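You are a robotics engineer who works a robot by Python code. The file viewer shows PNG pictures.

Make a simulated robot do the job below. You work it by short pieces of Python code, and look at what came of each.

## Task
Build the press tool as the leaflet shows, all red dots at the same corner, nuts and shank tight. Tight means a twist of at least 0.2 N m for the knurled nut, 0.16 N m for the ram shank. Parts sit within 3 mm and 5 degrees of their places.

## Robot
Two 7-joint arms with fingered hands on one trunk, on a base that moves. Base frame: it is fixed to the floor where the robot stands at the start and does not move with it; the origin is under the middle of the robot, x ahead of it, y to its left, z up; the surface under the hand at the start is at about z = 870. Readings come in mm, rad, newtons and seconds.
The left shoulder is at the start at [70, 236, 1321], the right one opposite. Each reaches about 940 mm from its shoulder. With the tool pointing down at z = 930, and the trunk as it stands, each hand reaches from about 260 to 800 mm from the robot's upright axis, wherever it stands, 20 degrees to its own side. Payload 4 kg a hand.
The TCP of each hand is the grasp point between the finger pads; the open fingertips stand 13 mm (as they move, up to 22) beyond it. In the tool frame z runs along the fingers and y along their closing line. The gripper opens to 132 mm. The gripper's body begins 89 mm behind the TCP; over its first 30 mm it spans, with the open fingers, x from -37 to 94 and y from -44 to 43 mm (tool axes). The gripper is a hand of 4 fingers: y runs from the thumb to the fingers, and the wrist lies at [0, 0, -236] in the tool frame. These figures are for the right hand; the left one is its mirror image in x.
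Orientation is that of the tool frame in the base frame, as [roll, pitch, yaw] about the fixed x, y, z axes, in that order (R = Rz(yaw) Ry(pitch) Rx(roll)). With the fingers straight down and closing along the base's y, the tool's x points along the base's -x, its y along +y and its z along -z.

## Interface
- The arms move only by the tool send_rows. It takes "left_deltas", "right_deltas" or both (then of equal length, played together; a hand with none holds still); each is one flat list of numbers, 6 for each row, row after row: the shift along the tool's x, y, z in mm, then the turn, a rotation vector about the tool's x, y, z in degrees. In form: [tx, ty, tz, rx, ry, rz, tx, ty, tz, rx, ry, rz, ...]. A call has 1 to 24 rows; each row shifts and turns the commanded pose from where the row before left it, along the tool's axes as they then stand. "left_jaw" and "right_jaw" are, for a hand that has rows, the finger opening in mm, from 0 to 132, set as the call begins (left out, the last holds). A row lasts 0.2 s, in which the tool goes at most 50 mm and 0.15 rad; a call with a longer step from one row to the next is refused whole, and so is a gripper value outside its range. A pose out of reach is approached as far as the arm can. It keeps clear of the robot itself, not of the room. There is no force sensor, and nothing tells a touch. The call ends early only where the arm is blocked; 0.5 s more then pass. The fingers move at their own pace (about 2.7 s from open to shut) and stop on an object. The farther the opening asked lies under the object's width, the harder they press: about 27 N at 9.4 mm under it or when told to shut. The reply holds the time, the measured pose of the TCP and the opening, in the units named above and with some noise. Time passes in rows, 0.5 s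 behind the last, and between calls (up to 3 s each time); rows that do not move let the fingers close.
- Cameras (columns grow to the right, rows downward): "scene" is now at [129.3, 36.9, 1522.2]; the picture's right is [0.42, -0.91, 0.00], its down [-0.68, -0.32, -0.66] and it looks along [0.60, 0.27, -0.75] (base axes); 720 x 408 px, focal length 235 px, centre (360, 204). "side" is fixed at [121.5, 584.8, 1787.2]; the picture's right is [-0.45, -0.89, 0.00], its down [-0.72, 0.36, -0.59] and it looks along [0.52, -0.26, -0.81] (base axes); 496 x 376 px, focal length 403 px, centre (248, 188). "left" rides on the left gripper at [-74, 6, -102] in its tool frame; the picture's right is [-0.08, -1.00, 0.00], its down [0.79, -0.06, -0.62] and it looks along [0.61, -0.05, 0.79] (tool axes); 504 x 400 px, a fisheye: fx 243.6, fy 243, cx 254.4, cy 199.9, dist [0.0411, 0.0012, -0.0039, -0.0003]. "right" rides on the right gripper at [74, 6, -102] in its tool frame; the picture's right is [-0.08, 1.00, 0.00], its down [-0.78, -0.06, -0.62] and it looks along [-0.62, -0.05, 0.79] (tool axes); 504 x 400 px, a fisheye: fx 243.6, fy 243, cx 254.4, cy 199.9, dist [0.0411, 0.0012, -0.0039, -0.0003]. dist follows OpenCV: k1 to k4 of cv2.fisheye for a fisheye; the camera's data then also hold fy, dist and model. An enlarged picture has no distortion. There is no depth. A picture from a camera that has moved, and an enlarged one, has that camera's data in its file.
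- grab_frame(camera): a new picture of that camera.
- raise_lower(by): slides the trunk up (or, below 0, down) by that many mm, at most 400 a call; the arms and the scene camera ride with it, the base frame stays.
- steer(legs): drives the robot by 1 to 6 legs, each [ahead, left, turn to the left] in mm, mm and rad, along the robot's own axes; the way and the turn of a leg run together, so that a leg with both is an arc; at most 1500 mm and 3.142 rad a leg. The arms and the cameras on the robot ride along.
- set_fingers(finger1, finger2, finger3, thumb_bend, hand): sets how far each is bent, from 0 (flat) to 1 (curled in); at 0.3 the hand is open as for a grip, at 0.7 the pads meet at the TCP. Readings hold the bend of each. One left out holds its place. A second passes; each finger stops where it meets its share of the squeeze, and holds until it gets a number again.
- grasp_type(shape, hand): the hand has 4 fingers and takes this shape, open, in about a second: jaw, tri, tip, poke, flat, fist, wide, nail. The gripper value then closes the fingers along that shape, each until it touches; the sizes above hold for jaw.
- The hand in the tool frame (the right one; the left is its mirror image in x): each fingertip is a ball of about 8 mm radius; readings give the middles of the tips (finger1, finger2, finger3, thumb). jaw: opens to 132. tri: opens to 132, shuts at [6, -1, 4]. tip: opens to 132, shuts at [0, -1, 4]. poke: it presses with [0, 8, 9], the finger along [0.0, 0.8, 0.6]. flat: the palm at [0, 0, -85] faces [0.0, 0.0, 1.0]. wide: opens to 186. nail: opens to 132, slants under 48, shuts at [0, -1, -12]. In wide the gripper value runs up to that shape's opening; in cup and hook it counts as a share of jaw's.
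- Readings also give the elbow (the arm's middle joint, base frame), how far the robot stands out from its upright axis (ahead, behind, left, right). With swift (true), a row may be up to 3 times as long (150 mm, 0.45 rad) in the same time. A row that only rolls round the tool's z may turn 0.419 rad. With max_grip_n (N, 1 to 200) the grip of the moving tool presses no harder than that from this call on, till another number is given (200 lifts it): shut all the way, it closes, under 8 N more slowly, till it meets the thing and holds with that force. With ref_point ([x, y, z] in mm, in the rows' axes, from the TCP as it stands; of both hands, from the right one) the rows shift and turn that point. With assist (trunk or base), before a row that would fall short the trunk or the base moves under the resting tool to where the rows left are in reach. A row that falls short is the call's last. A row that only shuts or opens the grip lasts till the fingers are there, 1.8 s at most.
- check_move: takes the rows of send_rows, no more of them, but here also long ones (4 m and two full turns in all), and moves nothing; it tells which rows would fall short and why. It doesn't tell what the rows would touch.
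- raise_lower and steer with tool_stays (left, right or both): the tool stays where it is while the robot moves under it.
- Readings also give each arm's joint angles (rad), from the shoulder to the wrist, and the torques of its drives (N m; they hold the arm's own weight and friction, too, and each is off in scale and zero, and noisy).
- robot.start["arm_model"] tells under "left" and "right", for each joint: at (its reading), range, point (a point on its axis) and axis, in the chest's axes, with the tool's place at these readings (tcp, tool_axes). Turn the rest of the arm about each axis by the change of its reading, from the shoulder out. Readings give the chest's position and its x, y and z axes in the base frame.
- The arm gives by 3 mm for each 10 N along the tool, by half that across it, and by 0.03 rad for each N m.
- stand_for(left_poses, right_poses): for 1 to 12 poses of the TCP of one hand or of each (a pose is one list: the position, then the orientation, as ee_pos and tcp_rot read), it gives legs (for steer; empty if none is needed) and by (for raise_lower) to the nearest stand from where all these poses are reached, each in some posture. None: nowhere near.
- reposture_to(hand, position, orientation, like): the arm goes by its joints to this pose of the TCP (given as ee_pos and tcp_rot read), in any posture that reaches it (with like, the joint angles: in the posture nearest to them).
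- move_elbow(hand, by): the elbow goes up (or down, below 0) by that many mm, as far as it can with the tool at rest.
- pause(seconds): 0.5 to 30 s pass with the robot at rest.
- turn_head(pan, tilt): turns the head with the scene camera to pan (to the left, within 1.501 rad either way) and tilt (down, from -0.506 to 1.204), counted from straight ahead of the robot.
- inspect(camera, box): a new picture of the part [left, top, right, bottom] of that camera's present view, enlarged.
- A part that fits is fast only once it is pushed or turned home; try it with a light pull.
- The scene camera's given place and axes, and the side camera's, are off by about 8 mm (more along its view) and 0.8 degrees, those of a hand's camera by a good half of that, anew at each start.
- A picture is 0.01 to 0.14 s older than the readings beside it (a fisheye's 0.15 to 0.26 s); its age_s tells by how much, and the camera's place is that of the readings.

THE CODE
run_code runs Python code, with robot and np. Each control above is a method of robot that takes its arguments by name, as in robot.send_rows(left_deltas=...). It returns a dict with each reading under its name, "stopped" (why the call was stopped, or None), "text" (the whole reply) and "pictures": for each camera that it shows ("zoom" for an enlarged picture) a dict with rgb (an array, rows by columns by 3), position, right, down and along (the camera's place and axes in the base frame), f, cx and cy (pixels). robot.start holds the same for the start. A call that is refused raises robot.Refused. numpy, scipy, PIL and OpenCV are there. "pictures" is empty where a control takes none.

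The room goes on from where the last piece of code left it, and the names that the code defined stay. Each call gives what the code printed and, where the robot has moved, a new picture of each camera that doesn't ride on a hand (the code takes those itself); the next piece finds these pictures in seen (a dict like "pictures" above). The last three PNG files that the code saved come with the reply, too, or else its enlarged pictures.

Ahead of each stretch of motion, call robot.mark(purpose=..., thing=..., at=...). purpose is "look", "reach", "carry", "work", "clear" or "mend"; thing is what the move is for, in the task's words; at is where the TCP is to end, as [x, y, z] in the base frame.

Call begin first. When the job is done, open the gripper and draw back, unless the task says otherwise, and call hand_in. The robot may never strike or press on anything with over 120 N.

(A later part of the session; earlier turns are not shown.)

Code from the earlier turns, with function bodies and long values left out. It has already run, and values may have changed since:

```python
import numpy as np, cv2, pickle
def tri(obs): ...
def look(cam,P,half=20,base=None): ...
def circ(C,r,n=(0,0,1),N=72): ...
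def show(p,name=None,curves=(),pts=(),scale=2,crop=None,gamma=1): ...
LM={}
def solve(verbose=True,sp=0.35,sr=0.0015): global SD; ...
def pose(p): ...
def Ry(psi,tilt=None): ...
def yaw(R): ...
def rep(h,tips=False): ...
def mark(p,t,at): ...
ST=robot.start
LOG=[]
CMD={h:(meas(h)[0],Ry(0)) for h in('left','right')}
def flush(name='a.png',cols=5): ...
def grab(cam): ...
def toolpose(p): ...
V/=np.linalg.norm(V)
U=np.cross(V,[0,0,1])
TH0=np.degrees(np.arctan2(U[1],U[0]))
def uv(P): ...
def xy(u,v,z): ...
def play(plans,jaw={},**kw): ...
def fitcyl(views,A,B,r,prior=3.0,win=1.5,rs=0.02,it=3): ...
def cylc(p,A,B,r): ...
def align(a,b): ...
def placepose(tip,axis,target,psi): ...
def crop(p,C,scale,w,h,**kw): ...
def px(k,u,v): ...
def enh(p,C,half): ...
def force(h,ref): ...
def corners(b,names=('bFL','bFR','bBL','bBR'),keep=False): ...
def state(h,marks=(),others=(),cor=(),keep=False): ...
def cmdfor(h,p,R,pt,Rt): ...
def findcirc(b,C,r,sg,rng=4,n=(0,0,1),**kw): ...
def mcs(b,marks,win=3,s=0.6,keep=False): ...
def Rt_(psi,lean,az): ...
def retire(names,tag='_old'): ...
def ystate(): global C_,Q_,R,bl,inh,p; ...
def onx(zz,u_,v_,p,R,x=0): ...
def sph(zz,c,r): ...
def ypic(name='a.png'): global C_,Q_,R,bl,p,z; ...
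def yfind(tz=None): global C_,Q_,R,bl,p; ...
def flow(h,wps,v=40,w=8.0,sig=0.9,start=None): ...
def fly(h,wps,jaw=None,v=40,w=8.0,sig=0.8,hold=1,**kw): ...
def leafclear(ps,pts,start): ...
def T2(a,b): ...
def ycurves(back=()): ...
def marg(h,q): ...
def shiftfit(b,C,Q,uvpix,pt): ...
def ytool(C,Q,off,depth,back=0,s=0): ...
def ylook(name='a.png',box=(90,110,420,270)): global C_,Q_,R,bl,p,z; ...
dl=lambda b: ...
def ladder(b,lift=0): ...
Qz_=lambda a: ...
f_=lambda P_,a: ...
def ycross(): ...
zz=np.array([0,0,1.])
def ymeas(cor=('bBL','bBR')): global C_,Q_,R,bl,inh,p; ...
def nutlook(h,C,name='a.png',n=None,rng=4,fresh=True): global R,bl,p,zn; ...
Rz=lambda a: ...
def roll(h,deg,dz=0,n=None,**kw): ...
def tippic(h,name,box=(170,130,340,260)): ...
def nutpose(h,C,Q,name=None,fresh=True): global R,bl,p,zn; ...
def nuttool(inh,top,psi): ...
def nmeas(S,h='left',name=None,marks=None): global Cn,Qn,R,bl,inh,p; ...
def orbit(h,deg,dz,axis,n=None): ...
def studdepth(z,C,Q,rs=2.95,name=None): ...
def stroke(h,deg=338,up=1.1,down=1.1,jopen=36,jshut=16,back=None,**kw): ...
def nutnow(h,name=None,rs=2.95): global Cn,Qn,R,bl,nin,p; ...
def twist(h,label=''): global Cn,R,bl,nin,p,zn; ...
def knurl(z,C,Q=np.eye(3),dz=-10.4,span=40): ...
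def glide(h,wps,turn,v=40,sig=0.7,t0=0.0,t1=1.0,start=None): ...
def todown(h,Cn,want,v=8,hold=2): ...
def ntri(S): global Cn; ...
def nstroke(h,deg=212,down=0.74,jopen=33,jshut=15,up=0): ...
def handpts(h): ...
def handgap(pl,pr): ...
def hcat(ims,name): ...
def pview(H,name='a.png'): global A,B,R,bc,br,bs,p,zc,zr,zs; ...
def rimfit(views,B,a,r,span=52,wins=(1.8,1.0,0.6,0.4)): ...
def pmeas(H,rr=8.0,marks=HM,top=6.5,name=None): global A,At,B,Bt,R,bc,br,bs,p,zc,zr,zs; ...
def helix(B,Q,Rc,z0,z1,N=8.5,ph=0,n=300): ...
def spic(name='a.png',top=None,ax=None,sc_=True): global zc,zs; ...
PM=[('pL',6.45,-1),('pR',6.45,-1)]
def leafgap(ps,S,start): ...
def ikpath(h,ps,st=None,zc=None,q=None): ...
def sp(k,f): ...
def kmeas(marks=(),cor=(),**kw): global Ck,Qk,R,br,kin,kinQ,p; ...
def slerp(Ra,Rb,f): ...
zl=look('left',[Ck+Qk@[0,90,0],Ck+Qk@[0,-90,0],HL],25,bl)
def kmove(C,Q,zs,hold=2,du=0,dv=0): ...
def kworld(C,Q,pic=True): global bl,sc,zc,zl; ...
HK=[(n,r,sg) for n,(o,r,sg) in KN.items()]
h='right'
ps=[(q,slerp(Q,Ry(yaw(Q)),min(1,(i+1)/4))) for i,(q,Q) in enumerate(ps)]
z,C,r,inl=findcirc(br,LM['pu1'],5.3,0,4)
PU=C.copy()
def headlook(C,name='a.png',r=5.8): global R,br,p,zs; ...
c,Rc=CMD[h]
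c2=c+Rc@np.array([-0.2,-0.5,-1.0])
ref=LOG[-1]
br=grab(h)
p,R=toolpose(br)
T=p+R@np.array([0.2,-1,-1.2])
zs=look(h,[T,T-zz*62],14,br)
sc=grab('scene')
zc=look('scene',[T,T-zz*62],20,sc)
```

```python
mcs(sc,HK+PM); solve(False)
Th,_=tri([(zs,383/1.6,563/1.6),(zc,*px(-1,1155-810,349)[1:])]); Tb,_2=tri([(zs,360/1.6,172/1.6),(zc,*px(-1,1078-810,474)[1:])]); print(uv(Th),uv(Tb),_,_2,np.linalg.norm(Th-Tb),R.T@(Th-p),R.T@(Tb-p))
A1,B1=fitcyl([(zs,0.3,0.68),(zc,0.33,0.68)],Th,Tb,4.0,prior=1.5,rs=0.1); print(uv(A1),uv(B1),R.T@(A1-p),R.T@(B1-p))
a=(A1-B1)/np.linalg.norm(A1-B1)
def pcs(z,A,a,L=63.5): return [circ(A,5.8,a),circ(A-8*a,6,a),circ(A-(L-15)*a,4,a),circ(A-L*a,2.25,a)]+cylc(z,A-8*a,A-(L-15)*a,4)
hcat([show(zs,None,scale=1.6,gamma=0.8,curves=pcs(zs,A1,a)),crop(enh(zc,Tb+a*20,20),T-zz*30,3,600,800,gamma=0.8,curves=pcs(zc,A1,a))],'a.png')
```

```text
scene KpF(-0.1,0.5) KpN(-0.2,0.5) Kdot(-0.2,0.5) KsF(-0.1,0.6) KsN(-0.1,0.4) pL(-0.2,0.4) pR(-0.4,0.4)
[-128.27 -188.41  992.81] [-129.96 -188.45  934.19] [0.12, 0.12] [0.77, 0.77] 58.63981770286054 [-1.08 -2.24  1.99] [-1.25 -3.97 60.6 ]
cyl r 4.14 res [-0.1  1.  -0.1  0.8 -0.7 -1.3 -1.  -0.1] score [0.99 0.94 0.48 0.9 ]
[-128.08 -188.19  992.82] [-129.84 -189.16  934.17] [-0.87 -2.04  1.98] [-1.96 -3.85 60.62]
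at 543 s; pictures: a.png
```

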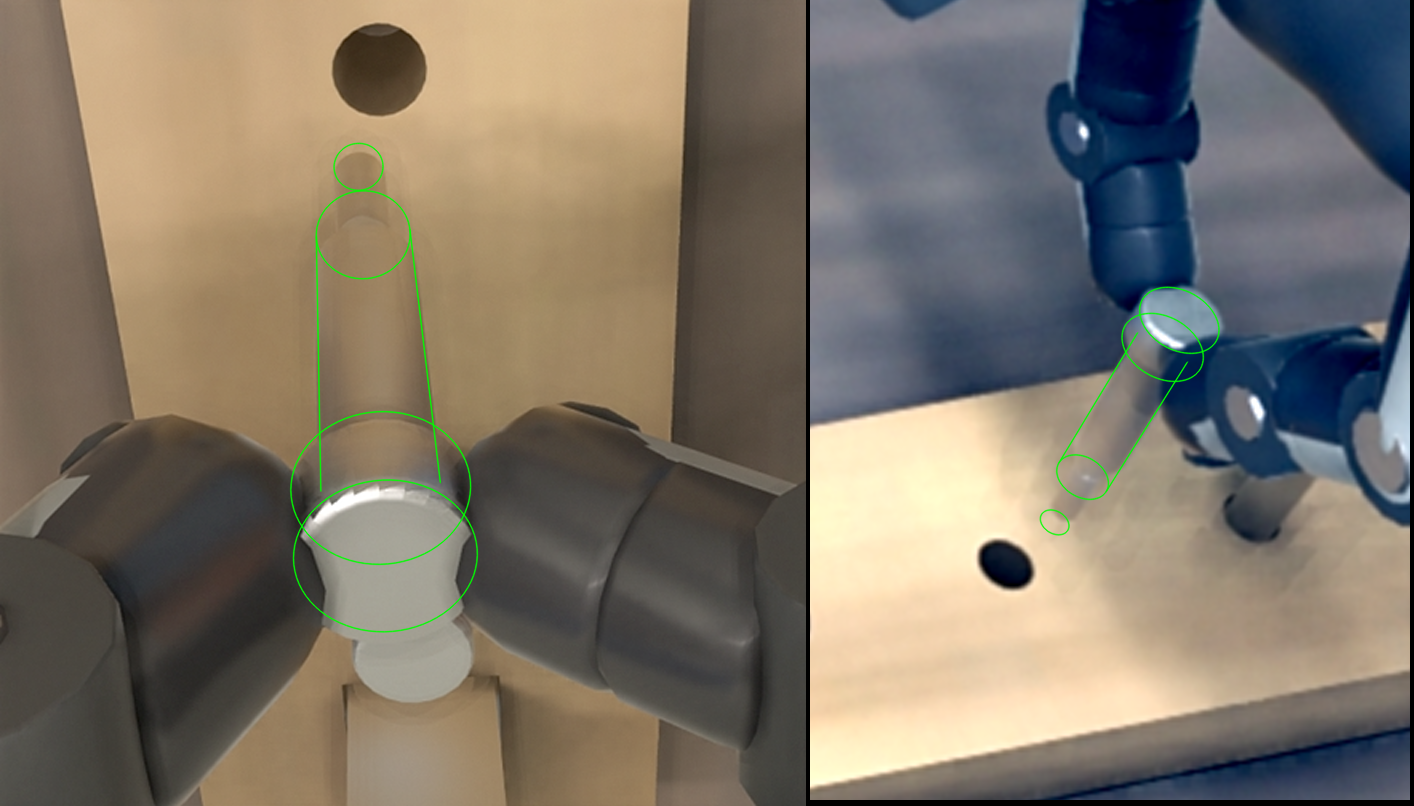

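```python
pin=np.array([-0.9,-2.1,1.8]); pax=np.array([-0.6,-1.75,60.]); pax/=np.linalg.norm(pax)
pt,Rt=placepose(pin+pax*60,pax,LM['KpF']+zz*13,TH0-90); pc,Rn=cmdfor(h,p,R,pt,Rt); c,Rc=CMD[h]
ps=flow(h,[(xy(-105,-150,1062),slerp(Rc,Rn,.4),30),(xy(-30,-30,1084),Rn,34),(np.r_[pc[:2],1070],Rn,24),(pc,Rn,14)],sig=0.8)
print([uv(a).round().tolist() for a,Q in ps],handgap([CMD['left']],ps)[-4:])
play({h:ps+[ps[-1]]*2}); rep(h,True)
br,p,R=state(h,HK+PM,keep=True); flush('c.png',8)
T=p+R@pin; a=-R@pax
bl=grab('left'); mcs(bl,HK+PM); corners(bl,('bFL','bBL')); sc=grab('scene'); mcs(sc,HK+PM); solve(False); p,R=toolpose(br); T=p+R@pin
def pcs(z,A,a,L=60): return [circ(A,6,a),circ(A-(L-17)*a,4,a),circ(A-L*a,2.25,a)]+cylc(z,A-8*a,A-(L-17)*a,4)
def pviews(T,a):
    global zs,zl,zc
    zs=look(h,[T,T-a*75],14,br); zl=look('left',[T,T-a*75],14,bl); zc=look('scene',[T,T-a*75],14,sc)
def pshow(T,a,hole,name='a.png'):
    hcat([crop(z,T-a*38,s,560,800,gamma=0.7,curves=pcs(z,T,a)+[circ(hole,4.3)]) for z,s in((zs,1.6),(zl,1.6),(zc,3))],name)
pviews(T,a); pshow(T,a,LM['KpF'])
```

```text
[[-126.0, -187.0, 998.0], [-122.0, -180.0, 1010.0], [-115.0, -167.0, 1033.0], [-105.0, -150.0, 1054.0], [-90.0, -127.0, 1066.0], [-73.0, -99.0, 1071.0], [-55.0, -71.0, 1077.0], [-38.0, -44.0, 1081.0], [-21.0, -21.0, 1081.0], [-6.0, -3.0, 1077.0], [9.0, 12.0, 1071.0], [17.0, 21.0, 1063.0], [18.0, 22.0, 1057.0], [18.0, 22.0, 1056.0]] [41, 35, 36, 37]
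right t 547.0 pos [ 658.4  111.9 1058.1] yaw -72.07 tilt [ 0.92 -1.54] | meas-cmd [0.83 0.93 2.15] [ 0.07 -0.16  0.24] | w 8.8 q [ 1.8  -0.2  -1.98  1.06 -1.24  0.4   2.33]
  tips [[23.4, 89.5, -2.2], [0.0, 9.6, 4.6], [-22.2, 80.1, 2.3], [-0.2, -16.0, 3.5]] bend [0.14, 0.69, 0.24, 0.66]
right KpF(1.4,0.1) ~KpN(-0.8,-0.7) Kdot(1.4,-0.0) KsF(1.4,0.0) KsN(1.4,-0.2) ~pL(1.1,0.0) pR(1.5,-0.4)
true [ 657.13  111.8  1057.87] uv [  17.71   22.93 1057.87] true-read [-1.27 -0.1  -0.23] rot [0.19 0.04 0.07] cam [ 63.56   1.5  -87.74]
left KpF(1.1,-0.4) KpN(0.9,-0.1) Kdot(1.0,-0.3) KsF(1.1,-0.4) ~KsN(3.0,1.8) pL(1.1,-0.4) ~pR(3.1,0.7)
left bFL(1.0,-0.2) bBL(1.2,-0.3)
scene KpF(-0.0,0.4) KpN(-0.0,0.4) Kdot(-0.2,0.4) KsF(-0.1,0.3) KsN(-0.1,0.3) pL(-0.1,0.5) pR(-0.3,0.3)
at 547 s; pictures: scene, side, c.png, a.png
```

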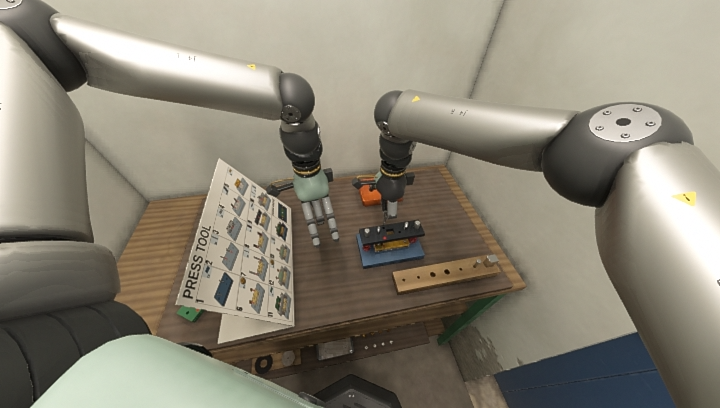

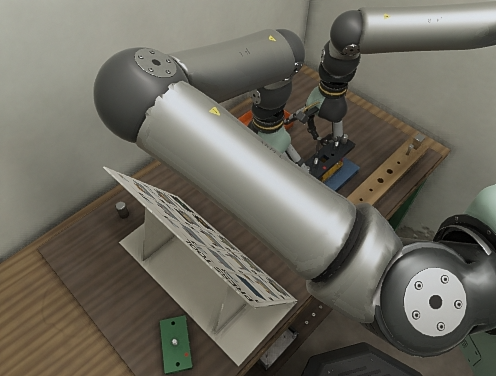

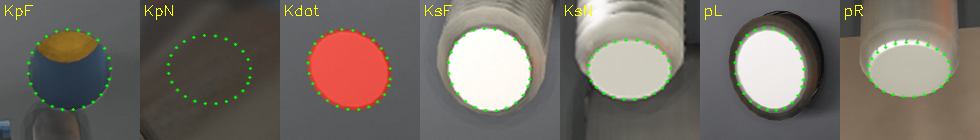

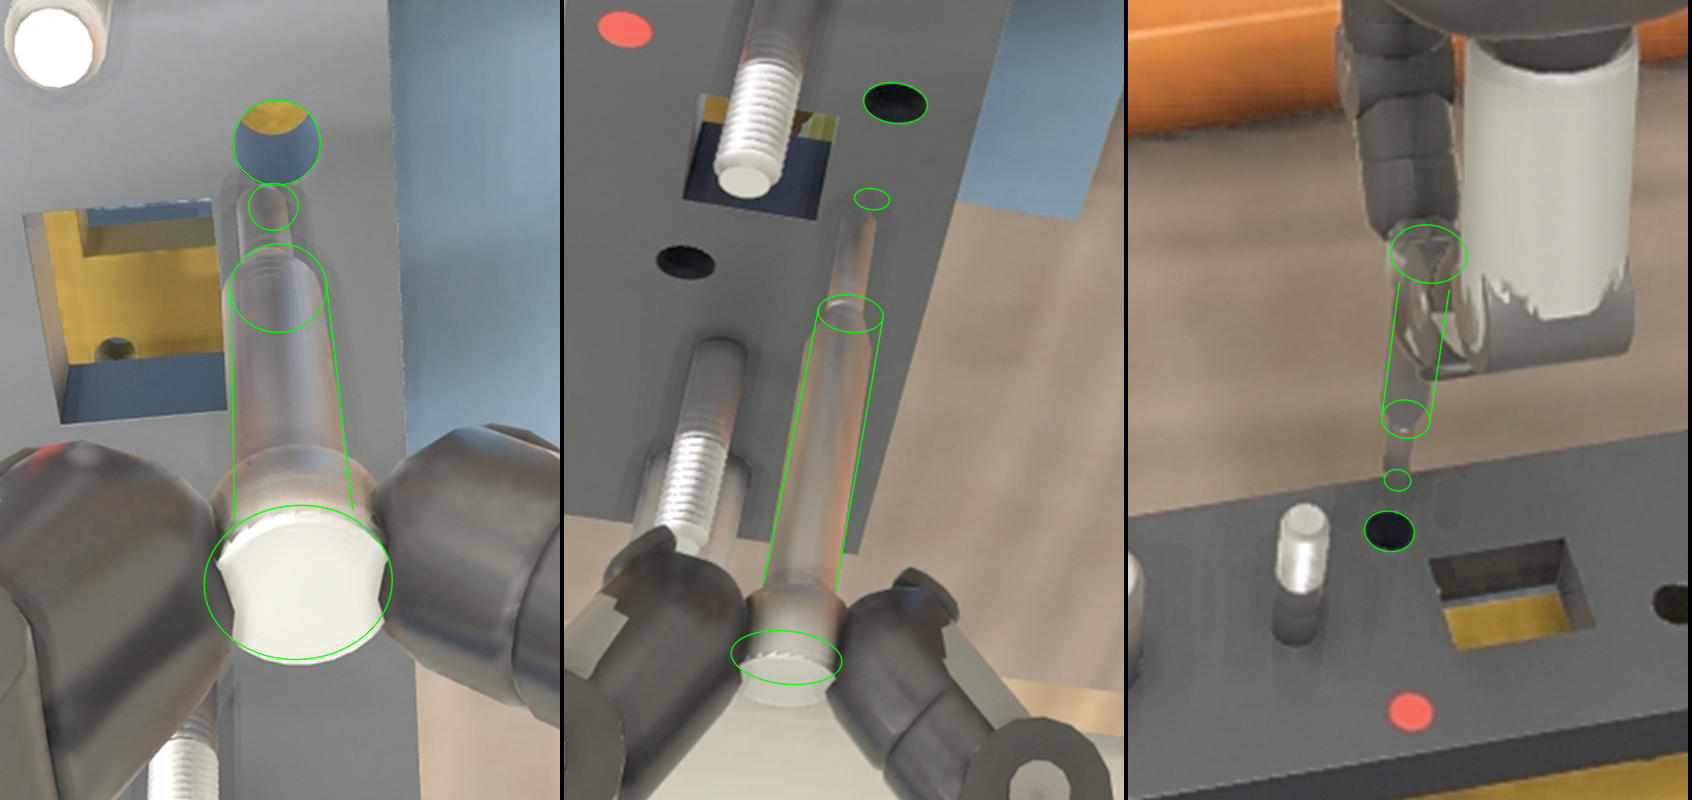

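```python
Th,e1=tri([px(-3,300,587),px(-2,226,680)]); Tb,e2=tri([px(-3,265,208),px(-2,294,224),px(-1,268,468)]); print(uv(Th),uv(Tb),e1,e2,np.linalg.norm(Th-Tb),R.T@(Th-p),R.T@(Tb-p))
A1,B1=fitcyl([(zs,0.3,0.62),(zl,0.17,0.62),(zc,0.55,0.7),(zc,0.5,0.7)],Th,Tb,4.0,prior=1.0,rs=0.1,win=1.0); print(uv(A1),uv(B1),R.T@(A1-p),R.T@(B1-p))
a=(A1-B1)/np.linalg.norm(A1-B1); PL=np.linalg.norm(A1-B1)
def pcs(z,A,a,L=None): L=L or PL; return [circ(A,5.8,a),circ(A-8*a,5.9,a),circ(A-(L-20)*a,4,a),circ(A-L*a,2.4,a)]+cylc(z,A-8*a,A-(L-20)*a,4)
pshow(A1,a,LM['KpF']); print(uv(LM['KpF']))
```

```text
[  16.08   24.31 1059.39] [  14.8    23.46 1000.83] [0.29, 0.29] [0.63, 0.28, 0.46] 58.57846889969223 [ 1.41 -1.58 -1.57] [-0.06 -4.68 56.91]
cyl r 4.06 res [ 1.8  0.8  0.  -0.1 -1.8 -0.9  0.2  1.6 -1.5 -0.2 -0.2 -1.1 -1.6 -0.4 -0.4 -0.8] score [1.   0.99 0.95 0.98 0.95 0.86 0.9  0.74]
[  16.01   22.51 1059.41] [  14.69   23.09 1000.84] [-0.39 -1.65 -1.61] [-0.43 -4.78 56.89]
[ 16.56  21.96 980.28]
at 547 s; pictures: a.png
```

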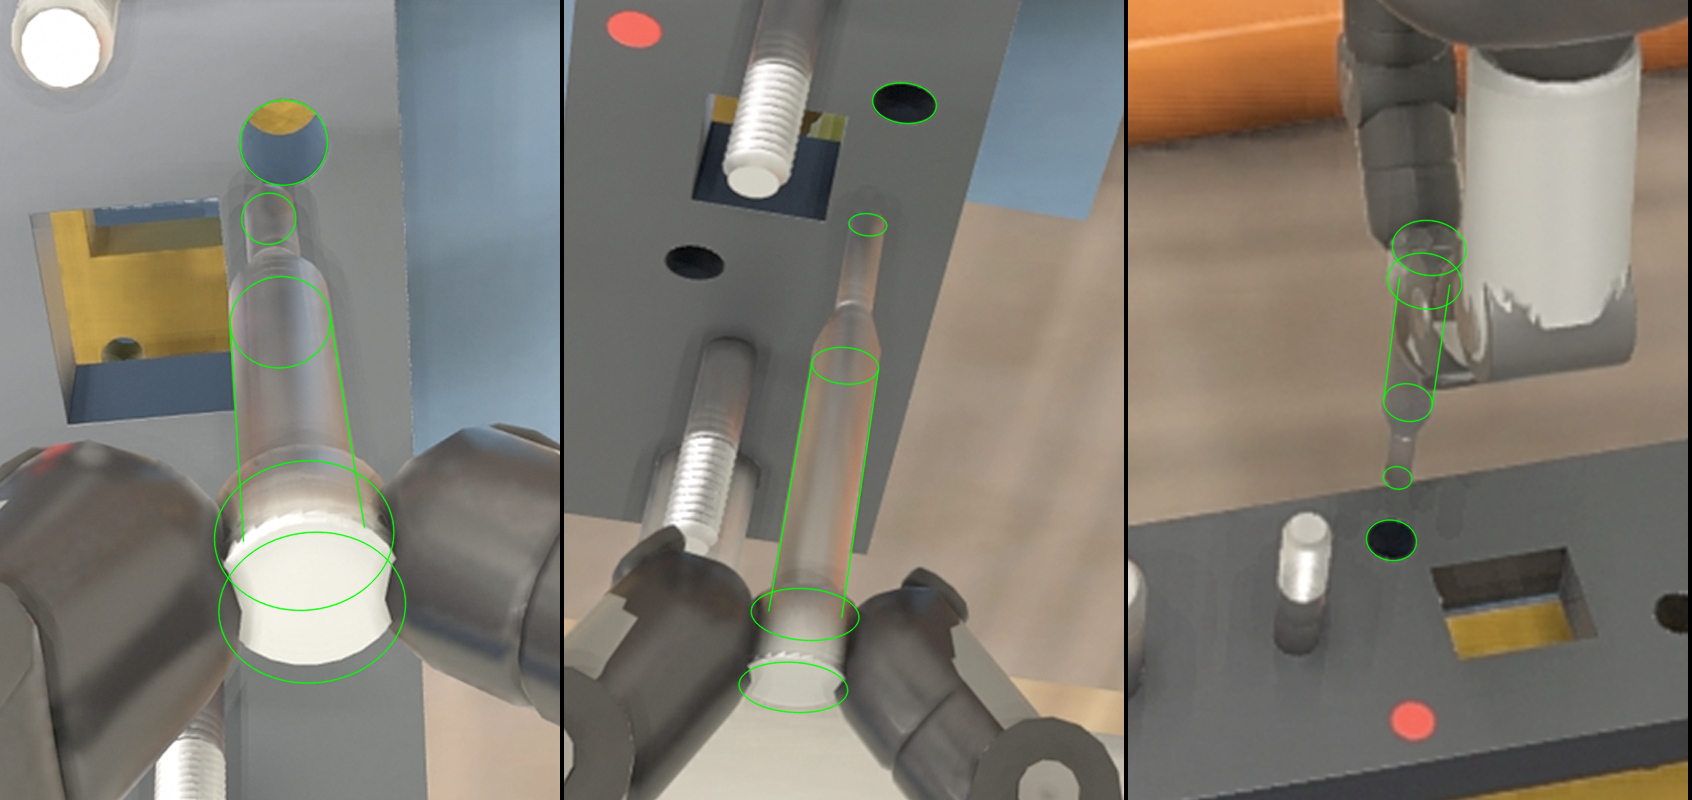

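```python
def pinmove(A,B,target,zs,hold=2):
    "A head top, B tip (true); squares the pin up over target and lowers its tip to the heights zs"
    a=(A-B)/np.linalg.norm(A-B); D=align(a,zz); ps=[]
    for z_ in zs: ps.append(cmdfor(h,p,R,np.r_[target[:2],z_]+D@(p-B),D@R))
    ref=LOG[-1]; play({h:ps+[ps[-1]]*hold}); rep(h); print('force',force(h,ref))
A=xy(16.03,23.2,1058.8); B=xy(14.7,23.2,1000.3); pin=R.T@(A-p); ptip=R.T@(B-p); refP=LOG[-1]
pinmove(A,B,LM['KpF'],[995,987,980,973,966,960,956])
def pnow(hole,marks=None):
    global br,bl,sc,p,R
    mk=marks or HK+PM
    br=grab(h); mcs(br,mk); bl=grab('left'); mcs(bl,mk); corners(bl,('bFL','bBL')); sc=grab('scene'); mcs(sc,mk); solve(False); p,R=toolpose(br)
    T=p+R@pin; B=p+R@ptip; a=(T-B)/np.linalg.norm(T-B); print('tool',uv(p),'head',uv(T),'tip',uv(B)); pviews(T+a*10,a); pshow(T,a,hole); return T,B
HK2=[m for m in HK if m[0]!='KpF']
T,B=pnow(LM['KpF'],HK2+PM)
```

```text
right t 548.9 pos [ 659.1  111.2 1011.9] yaw -72.18 tilt [ 1.16 -2.67] | meas-cmd [0.62 1.24 0.19] [-0.1  -0.04  0.11] | w 8.8 q [ 1.71 -0.2  -2.01  1.06 -1.18  0.31  2.34]
force [-0.57  0.56  1.79]
right ~KpN(-1.4,-2.5) Kdot(0.3,1.2) KsF(0.3,1.2) KsN(0.3,0.8) ~pL(0.3,1.4) ~pR(0.2,1.0)
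left ~KpN(0.0,-1.1) Kdot(1.1,-0.4) ~KsF(-1.6,4.0) KsN(0.9,-0.1) pL(1.1,-0.4) ~pR(0.7,0.7)
left bFL(1.0,-0.3) bBL(1.3,-0.3)
scene KpN(-0.0,0.5) Kdot(-0.2,0.5) KsF(-0.4,0.7) KsN(-0.2,0.5) pL(-0.2,0.5) pR(-0.3,0.4)
tool [  18.78   20.66 1011.61] head [  17.08   20.94 1012.52] tip [ 16.94  20.7  954.01]
at 549 s; pictures: scene, side, a.png
```

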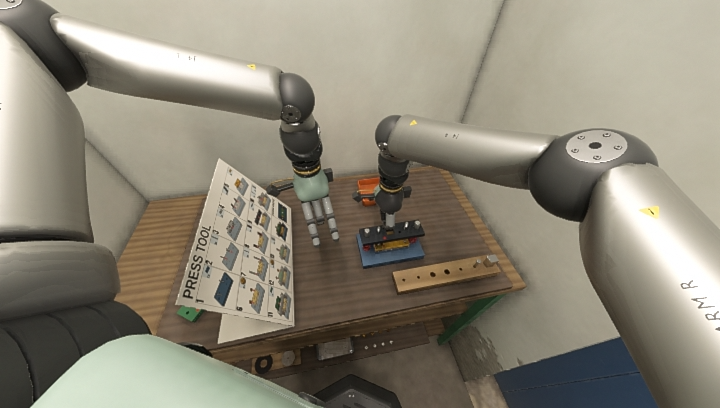

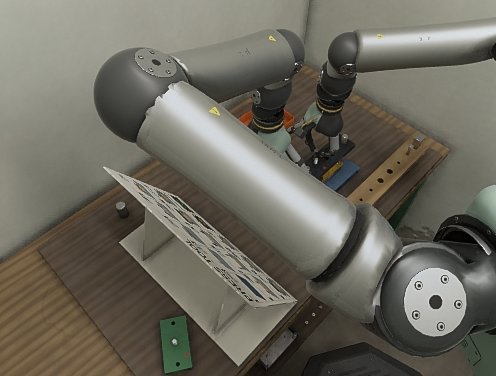

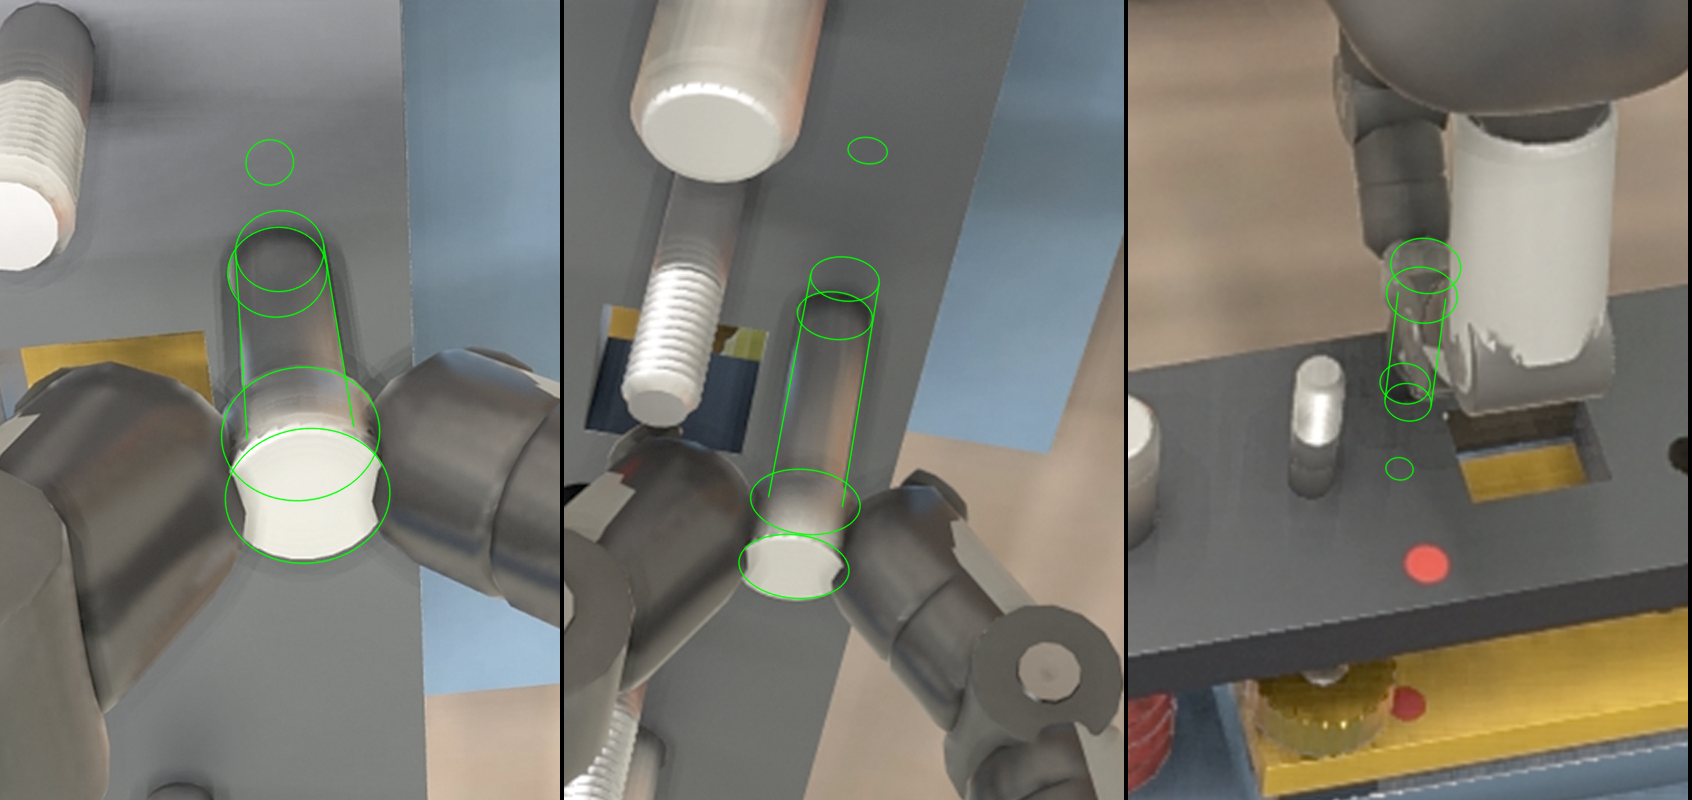

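```python
c,Rc=CMD[h]; d=-0.5*U+1.0*V; dz=p[2]-993.5
play({h:[(c+d-zz*dz*f,Rc) for f in (0.15,0.45,0.72,0.9,1,1)]}); rep(h); print(force(h,refP))
T,B=pnow(LM['KpF'],HK2+PM)
```

```text
right t 550.4 pos [657.7 109.4 992.1] yaw -72.18 tilt [ 1.16 -2.67] | meas-cmd [ 0.   -1.36 -1.5 ] [-0.1  -0.04  0.11] | w 8.8 q [ 1.68 -0.21 -2.02  1.04 -1.16  0.29  2.34]
[ 0.02  2.26 -0.55]
right KpN(-0.1,0.0) Kdot(0.3,-0.5) KsF(0.2,-0.6) KsN(-0.5,1.1) ~pL(0.5,-1.2) ~pR(-0.8,1.8)
left ~KpN(-0.1,3.0) Kdot(-0.3,0.1) KsF(-0.3,0.2) KsN(-0.3,0.4) pL(-0.0,0.0) ~pR(-0.3,0.9)
left bFL(-0.1,0.1) bBL(-0.0,0.1)
scene KpN(-0.2,0.5) Kdot(-0.3,0.4) ~KsF(-1.1,0.5) KsN(-0.2,0.3) pL(-0.1,0.4) pR(-0.3,0.4)
tool [ 17.78  21.77 993.32] head [ 16.08  22.06 994.23] tip [ 15.89  21.78 935.72]
at 550 s; pictures: scene, side, a.png
```

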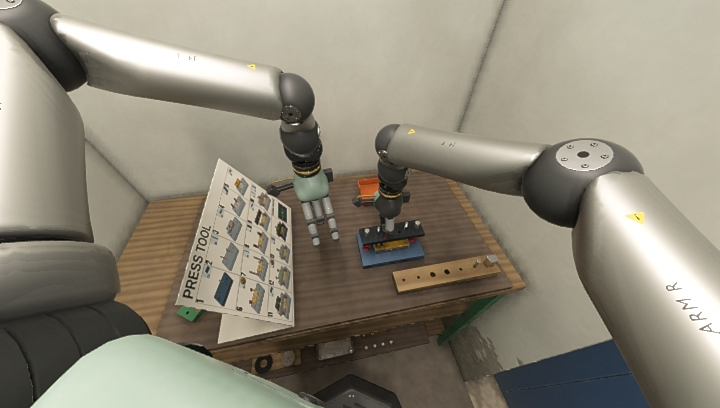

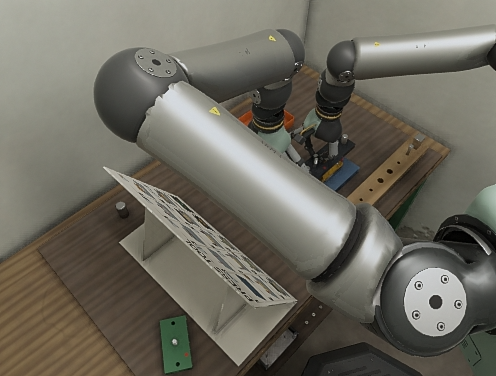

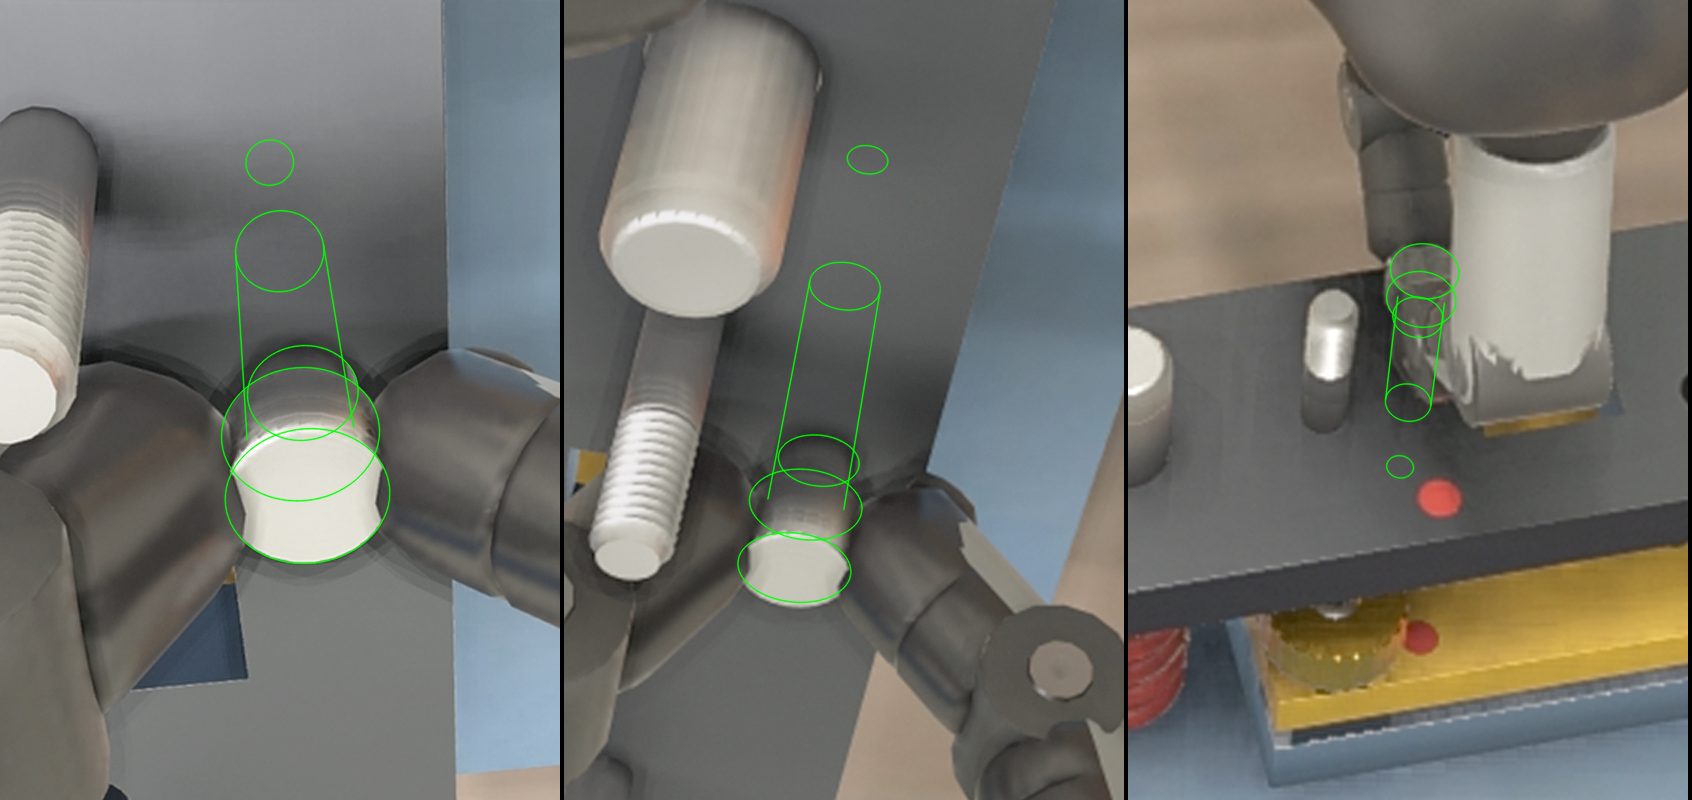

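```python
mark('clear','round punch',xy(17,22,1035))
c,Rc=CMD[h]; play({h:[(c,Rc)]*2+[(c+zz*3,Rc),(c+zz*8,Rc),(c+zz*10,Rc)]},{h:28}); rep(h,True)
def headz(P,r=5.75):
    global br,bl,sc,p,R
    br=grab('right'); mcs(br,HK2+PM); bl=grab('left'); mcs(bl,HK2+PM); corners(bl,('bFL','bBL')); solve(False); p,R=toolpose(br)
    ims=[]
    for b in (br,bl):
        z=look(b['cam'],P+zz*6,16,b); ims.append(show(z,None,scale=1.2,gamma=0.7,curves=[circ(P+zz*7,r),circ(P,r)]))
    hcat(ims,'a.png')
headz(LM['KpF'])
```

```text
right t 552.9 pos [ 659.   110.1 1003.5] yaw -72.18 tilt [ 1.16 -2.67] | meas-cmd [ 1.3  -0.66 -0.1 ] [-0.1  -0.04  0.11] | w 26.5 q [ 1.69 -0.2  -2.01  1.05 -1.18  0.3   2.34]
  tips [[22.9, 99.7, -10.7], [0.3, 22.2, 5.9], [-22.7, 100.6, -11.4], [0.3, -23.4, 4.7]] bend [0.04, 0.61, 0.02, 0.62]
right KpN(0.6,-1.4) Kdot(0.4,-1.1) KsF(0.5,-1.2) KsN(0.8,-1.9) ~pL(0.4,-0.8) ~pR(0.6,-1.7)
left ~KpN(1.5,0.2) Kdot(0.0,-0.0) KsF(-0.0,0.0) KsN(-0.1,0.2) pL(0.0,0.0) ~pR(-0.4,0.9)
left bFL(0.0,0.0) bBL(0.1,-0.0)
at 553 s; pictures: scene, side, a.png
```

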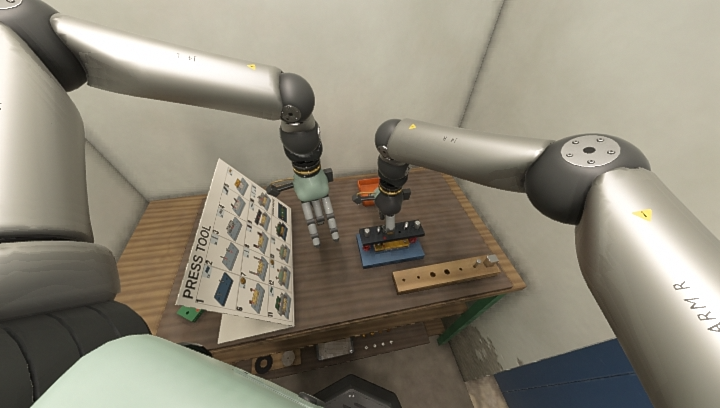

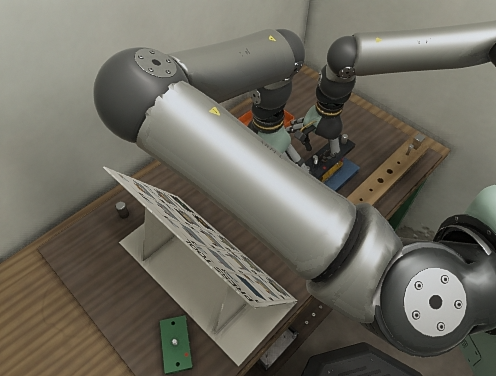

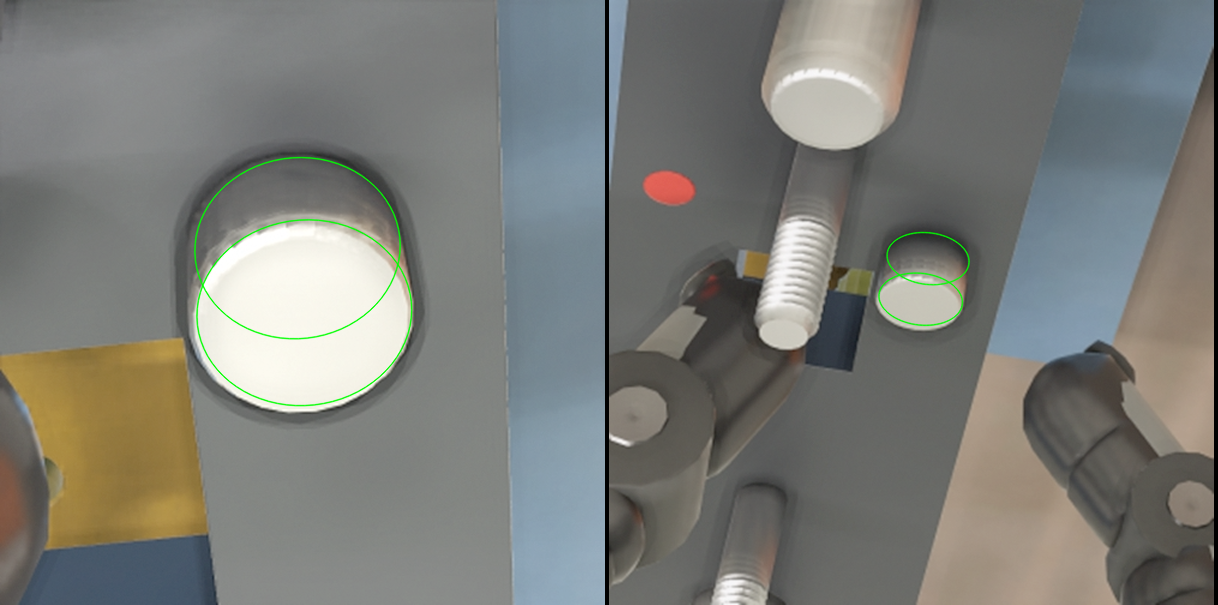

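```python
c,Rc=CMD[h]; Rn=Ry(TH0-90.3); PU=xy(-129.2,-231.6,946.7)
ps=flow(h,[(c+zz*32-U*12,slerp(Rc,Rn,.3),26),(xy(-70,-110,1042),Rn,40),(xy(-126,-225,1005),Rn,36),(PU+zz*24+U*1.0,Rn,20)],sig=0.8)
print([uv(a).round().tolist() for a,Q in ps]); mark('reach','round punch',PU)
play({h:ps+[ps[-1]]*2}); rep(h,True); print(uv(ST['right_elbow']))
def headfit(C,name='a.png',r0=5.87):
    global br,p,R,zs
    br=grab(h); p,R=toolpose(br); z,C1,r1,inl=findcirc(br,C,5.8,0,4); o=pose(z)[0]; X=o+(C1-o)*r0/r1
    zs=look(h,[C1,C1-zz*20],22,br); show(zs,name,scale=1.4,gamma=0.8,curves=[circ(C1,r1)],pts=[p+R@np.array(t) for t in (ST[h+'_fingertips'][1],ST[h+'_fingertips'][3])])
    print('head',uv(C1),'r %.2f (%.2f)'%(r1,inl),'in tool',R.T@(C1-p),'by size',uv(X),R.T@(X-p)); return C1
C1=headfit(PU)
```

```text
[[17.0, 22.0, 1006.0], [13.0, 21.0, 1016.0], [1.0, 10.0, 1031.0], [-16.0, -16.0, 1037.0], [-35.0, -49.0, 1039.0], [-54.0, -82.0, 1040.0], [-72.0, -114.0, 1038.0], [-87.0, -145.0, 1031.0], [-102.0, -175.0, 1021.0], [-116.0, -204.0, 1011.0], [-125.0, -223.0, 997.0], [-128.0, -230.0, 981.0], [-128.0, -231.0, 972.0], [-128.0, -232.0, 971.0]]
right t 557.1 pos [ 598.5 -174.5  969.8] yaw -72.05 tilt [ 0.06 -0.2 ] | meas-cmd [ 1.    0.96 -0.9 ] [ 0.06 -0.2   0.15] | w 26.1 q [ 1.75  0.48 -2.14  1.51 -1.09  0.18  2.08]
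  tips [[23.0, 102.2, -11.7], [0.3, 22.2, 5.9], [-22.7, 100.6, -11.4], [0.3, -23.4, 4.7]] bend [0.02, 0.61, 0.02, 0.62]
[-381.84 -290.15 1405.6 ]
head [-126.86 -231.84  946.7 ] r 5.80 (1.00) in tool [-0.93  0.06 23.1 ] by size [-126.87 -232.59  945.4 ] [-1.69  0.04 24.39]
at 557 s; pictures: scene, side, a.png
```

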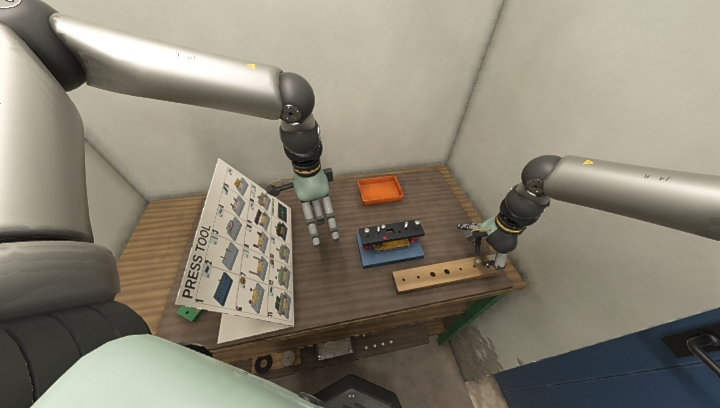

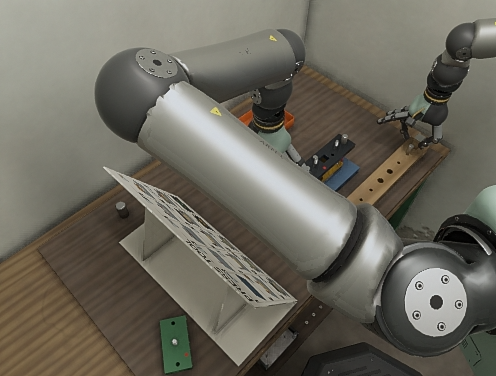

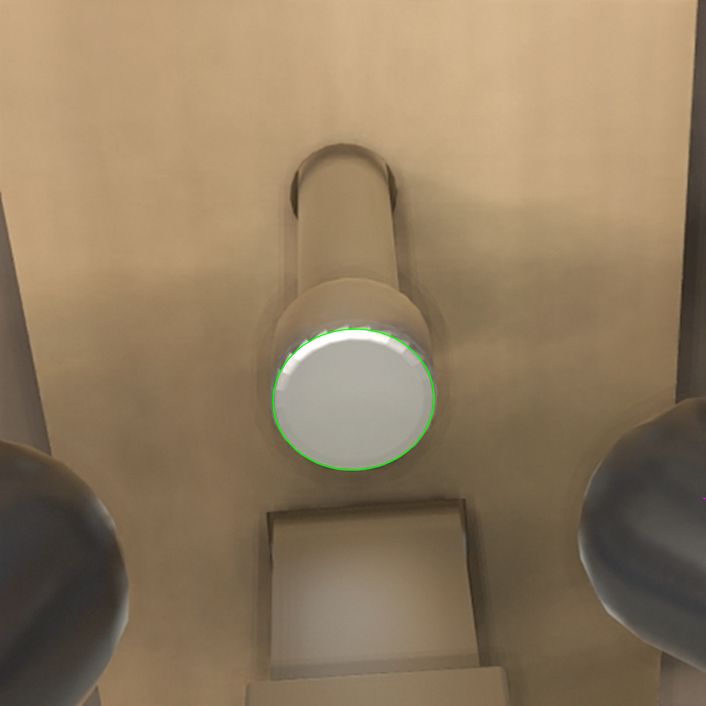

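```python
PU=C1.copy(); todown(h,PU,[0.2,-1.3,-1.2],v=12,hold=2); C1=headfit(PU,r0=5.8); print(ST[h+'_fingertips'])
```

```text
right t 558.5 pos [ 600.6 -175.8  946.3] yaw -72.05 tilt [ 0.06 -0.2 ] | meas-cmd [ 1.45  0.22 -0.1 ] [ 0.31 -0.21  0.15] | w 26.1 q [ 1.7   0.46 -2.15  1.47 -1.06  0.16  2.06]
head [-128.05 -233.95  946.7 ] r 5.92 (0.98) in tool [-1.07 -2.68 -0.41] by size [-127.96 -232.65  948.47] [ 0.23 -2.6  -2.17]
[[23.0, 102.2, -11.7], [0.3, 22.2, 5.9], [-22.7, 100.6, -11.4], [0.3, -23.4, 4.7]]
at 559 s; pictures: scene, side, a.png
```

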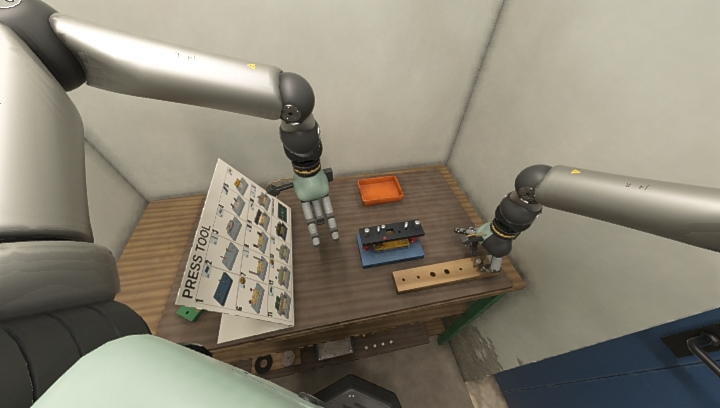

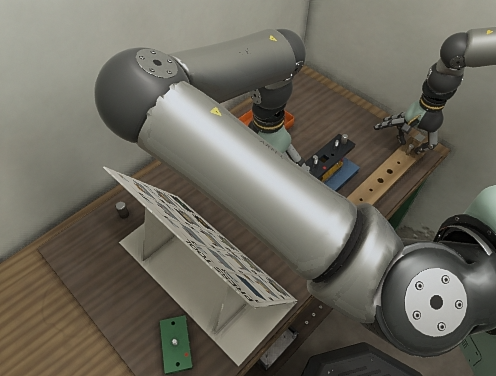

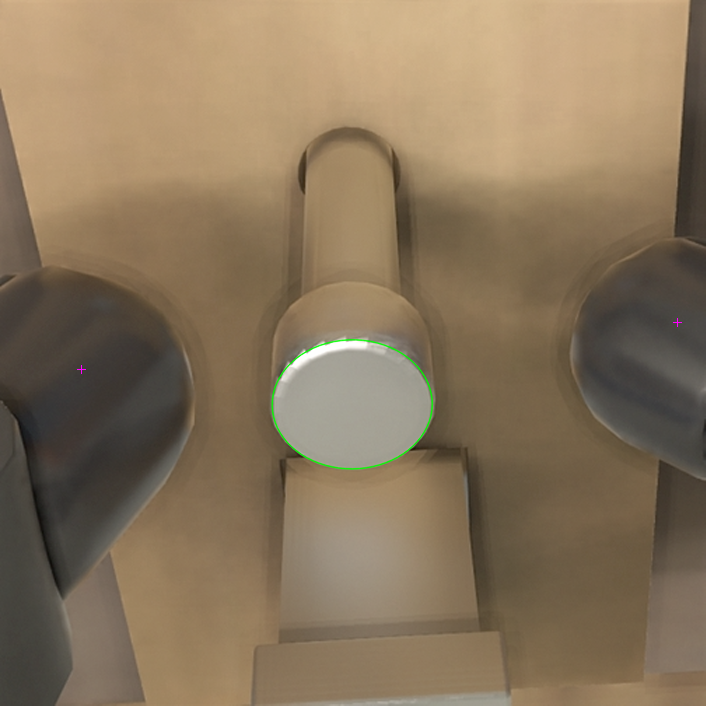

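```python
c,Rc=CMD[h]; c2=c+Rc@np.array([0,-0.9,-0.7])
play({h:[(c2,Rc)]*5},{h:0},max_grip_n=12); rep(h,True); assert 7<ST['right_gripper_width']<12
mark('carry','round punch',LM['KpN']+zz*14)
pin=np.array([0.3,-1.8,-1.2]); ptip=np.array([0,-4.3,57.5]); pax=(ptip-pin)/np.linalg.norm(ptip-pin)
pt,Rt=placepose(ptip,pax,LM['KpN']+zz*14,TH0-90); pc,Rn=cmdfor(h,p,R,pt,Rt); pc=pt+np.array([0,0,0]); c,Rc=CMD[h]
ps=flow(h,[(c+zz*46,Rc,11),(xy(-118,-190,1050),slerp(Rc,Rn,.4),28),(xy(-62,-60,1080),Rn,34),(np.r_[pc[:2],1070],Rn,22),(pc,Rn,13)],sig=0.8)
print([uv(a).round().tolist() for a,Q in ps])
play({h:ps+[ps[-1]]*2}); rep(h,True)
HK3=[m for m in HK if m[0] not in('KpF',)]
T,B=pnow(LM['KpN'],HK3+PM)
```

```text
right t 560.0 pos [ 600.7 -175.   944.9] yaw -72.05 tilt [ 0.06 -0.2 ] | meas-cmd [ 2.41  1.29 -2.2 ] [ 0.31 -0.21  0.15] | w 5.4 q [ 1.7   0.46 -2.14  1.47 -1.06  0.16  2.06]
  tips [[22.5, 94.6, -5.7], [0.8, 11.2, 4.8], [-23.2, 93.8, -5.3], [-0.2, -13.5, 3.9]] bend [0.1, 0.68, 0.09, 0.68]
Traceback (most recent call last):
  File "code268", line 2, in <module>
    play({h:[(c2,Rc)]*5},{h:0},max_grip_n=12); rep(h,True); assert 7<ST['right_gripper_width']<12
                                                                   ^^^^^^^^^^^^^^^^^^^^^^^^^^^^^^
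AssertionError
at 560 s; pictures: scene, side
```

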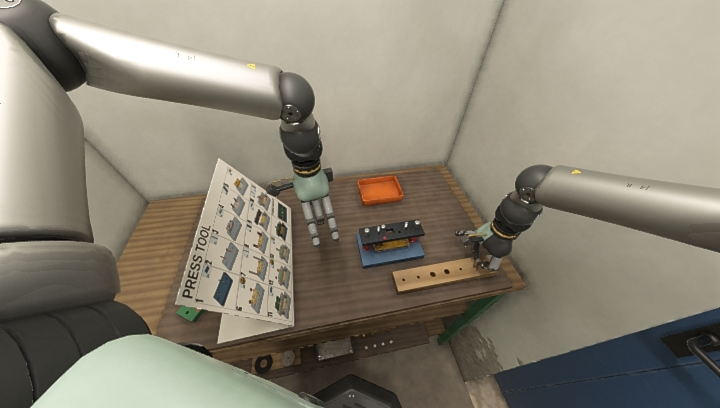

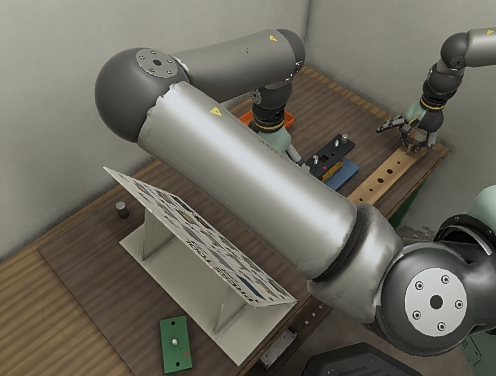

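```python
br=grab(h); p,R=toolpose(br); T=p+R@np.array([0.2,-1,-1.2]); zs=look(h,[T,T-zz*30],18,br); sc=grab('scene'); zc=look('scene',[T,T-zz*40],20,sc)
hcat([show(zs,None,scale=1.6,gamma=0.8,pts=[p+R@np.array(t) for t in (ST[h+'_fingertips'][1],ST[h+'_fingertips'][3])]),crop(zc,T-zz*10,3,600,800,gamma=0.8)],'a.png')
```

```text
at 560 s; pictures: a.png
```

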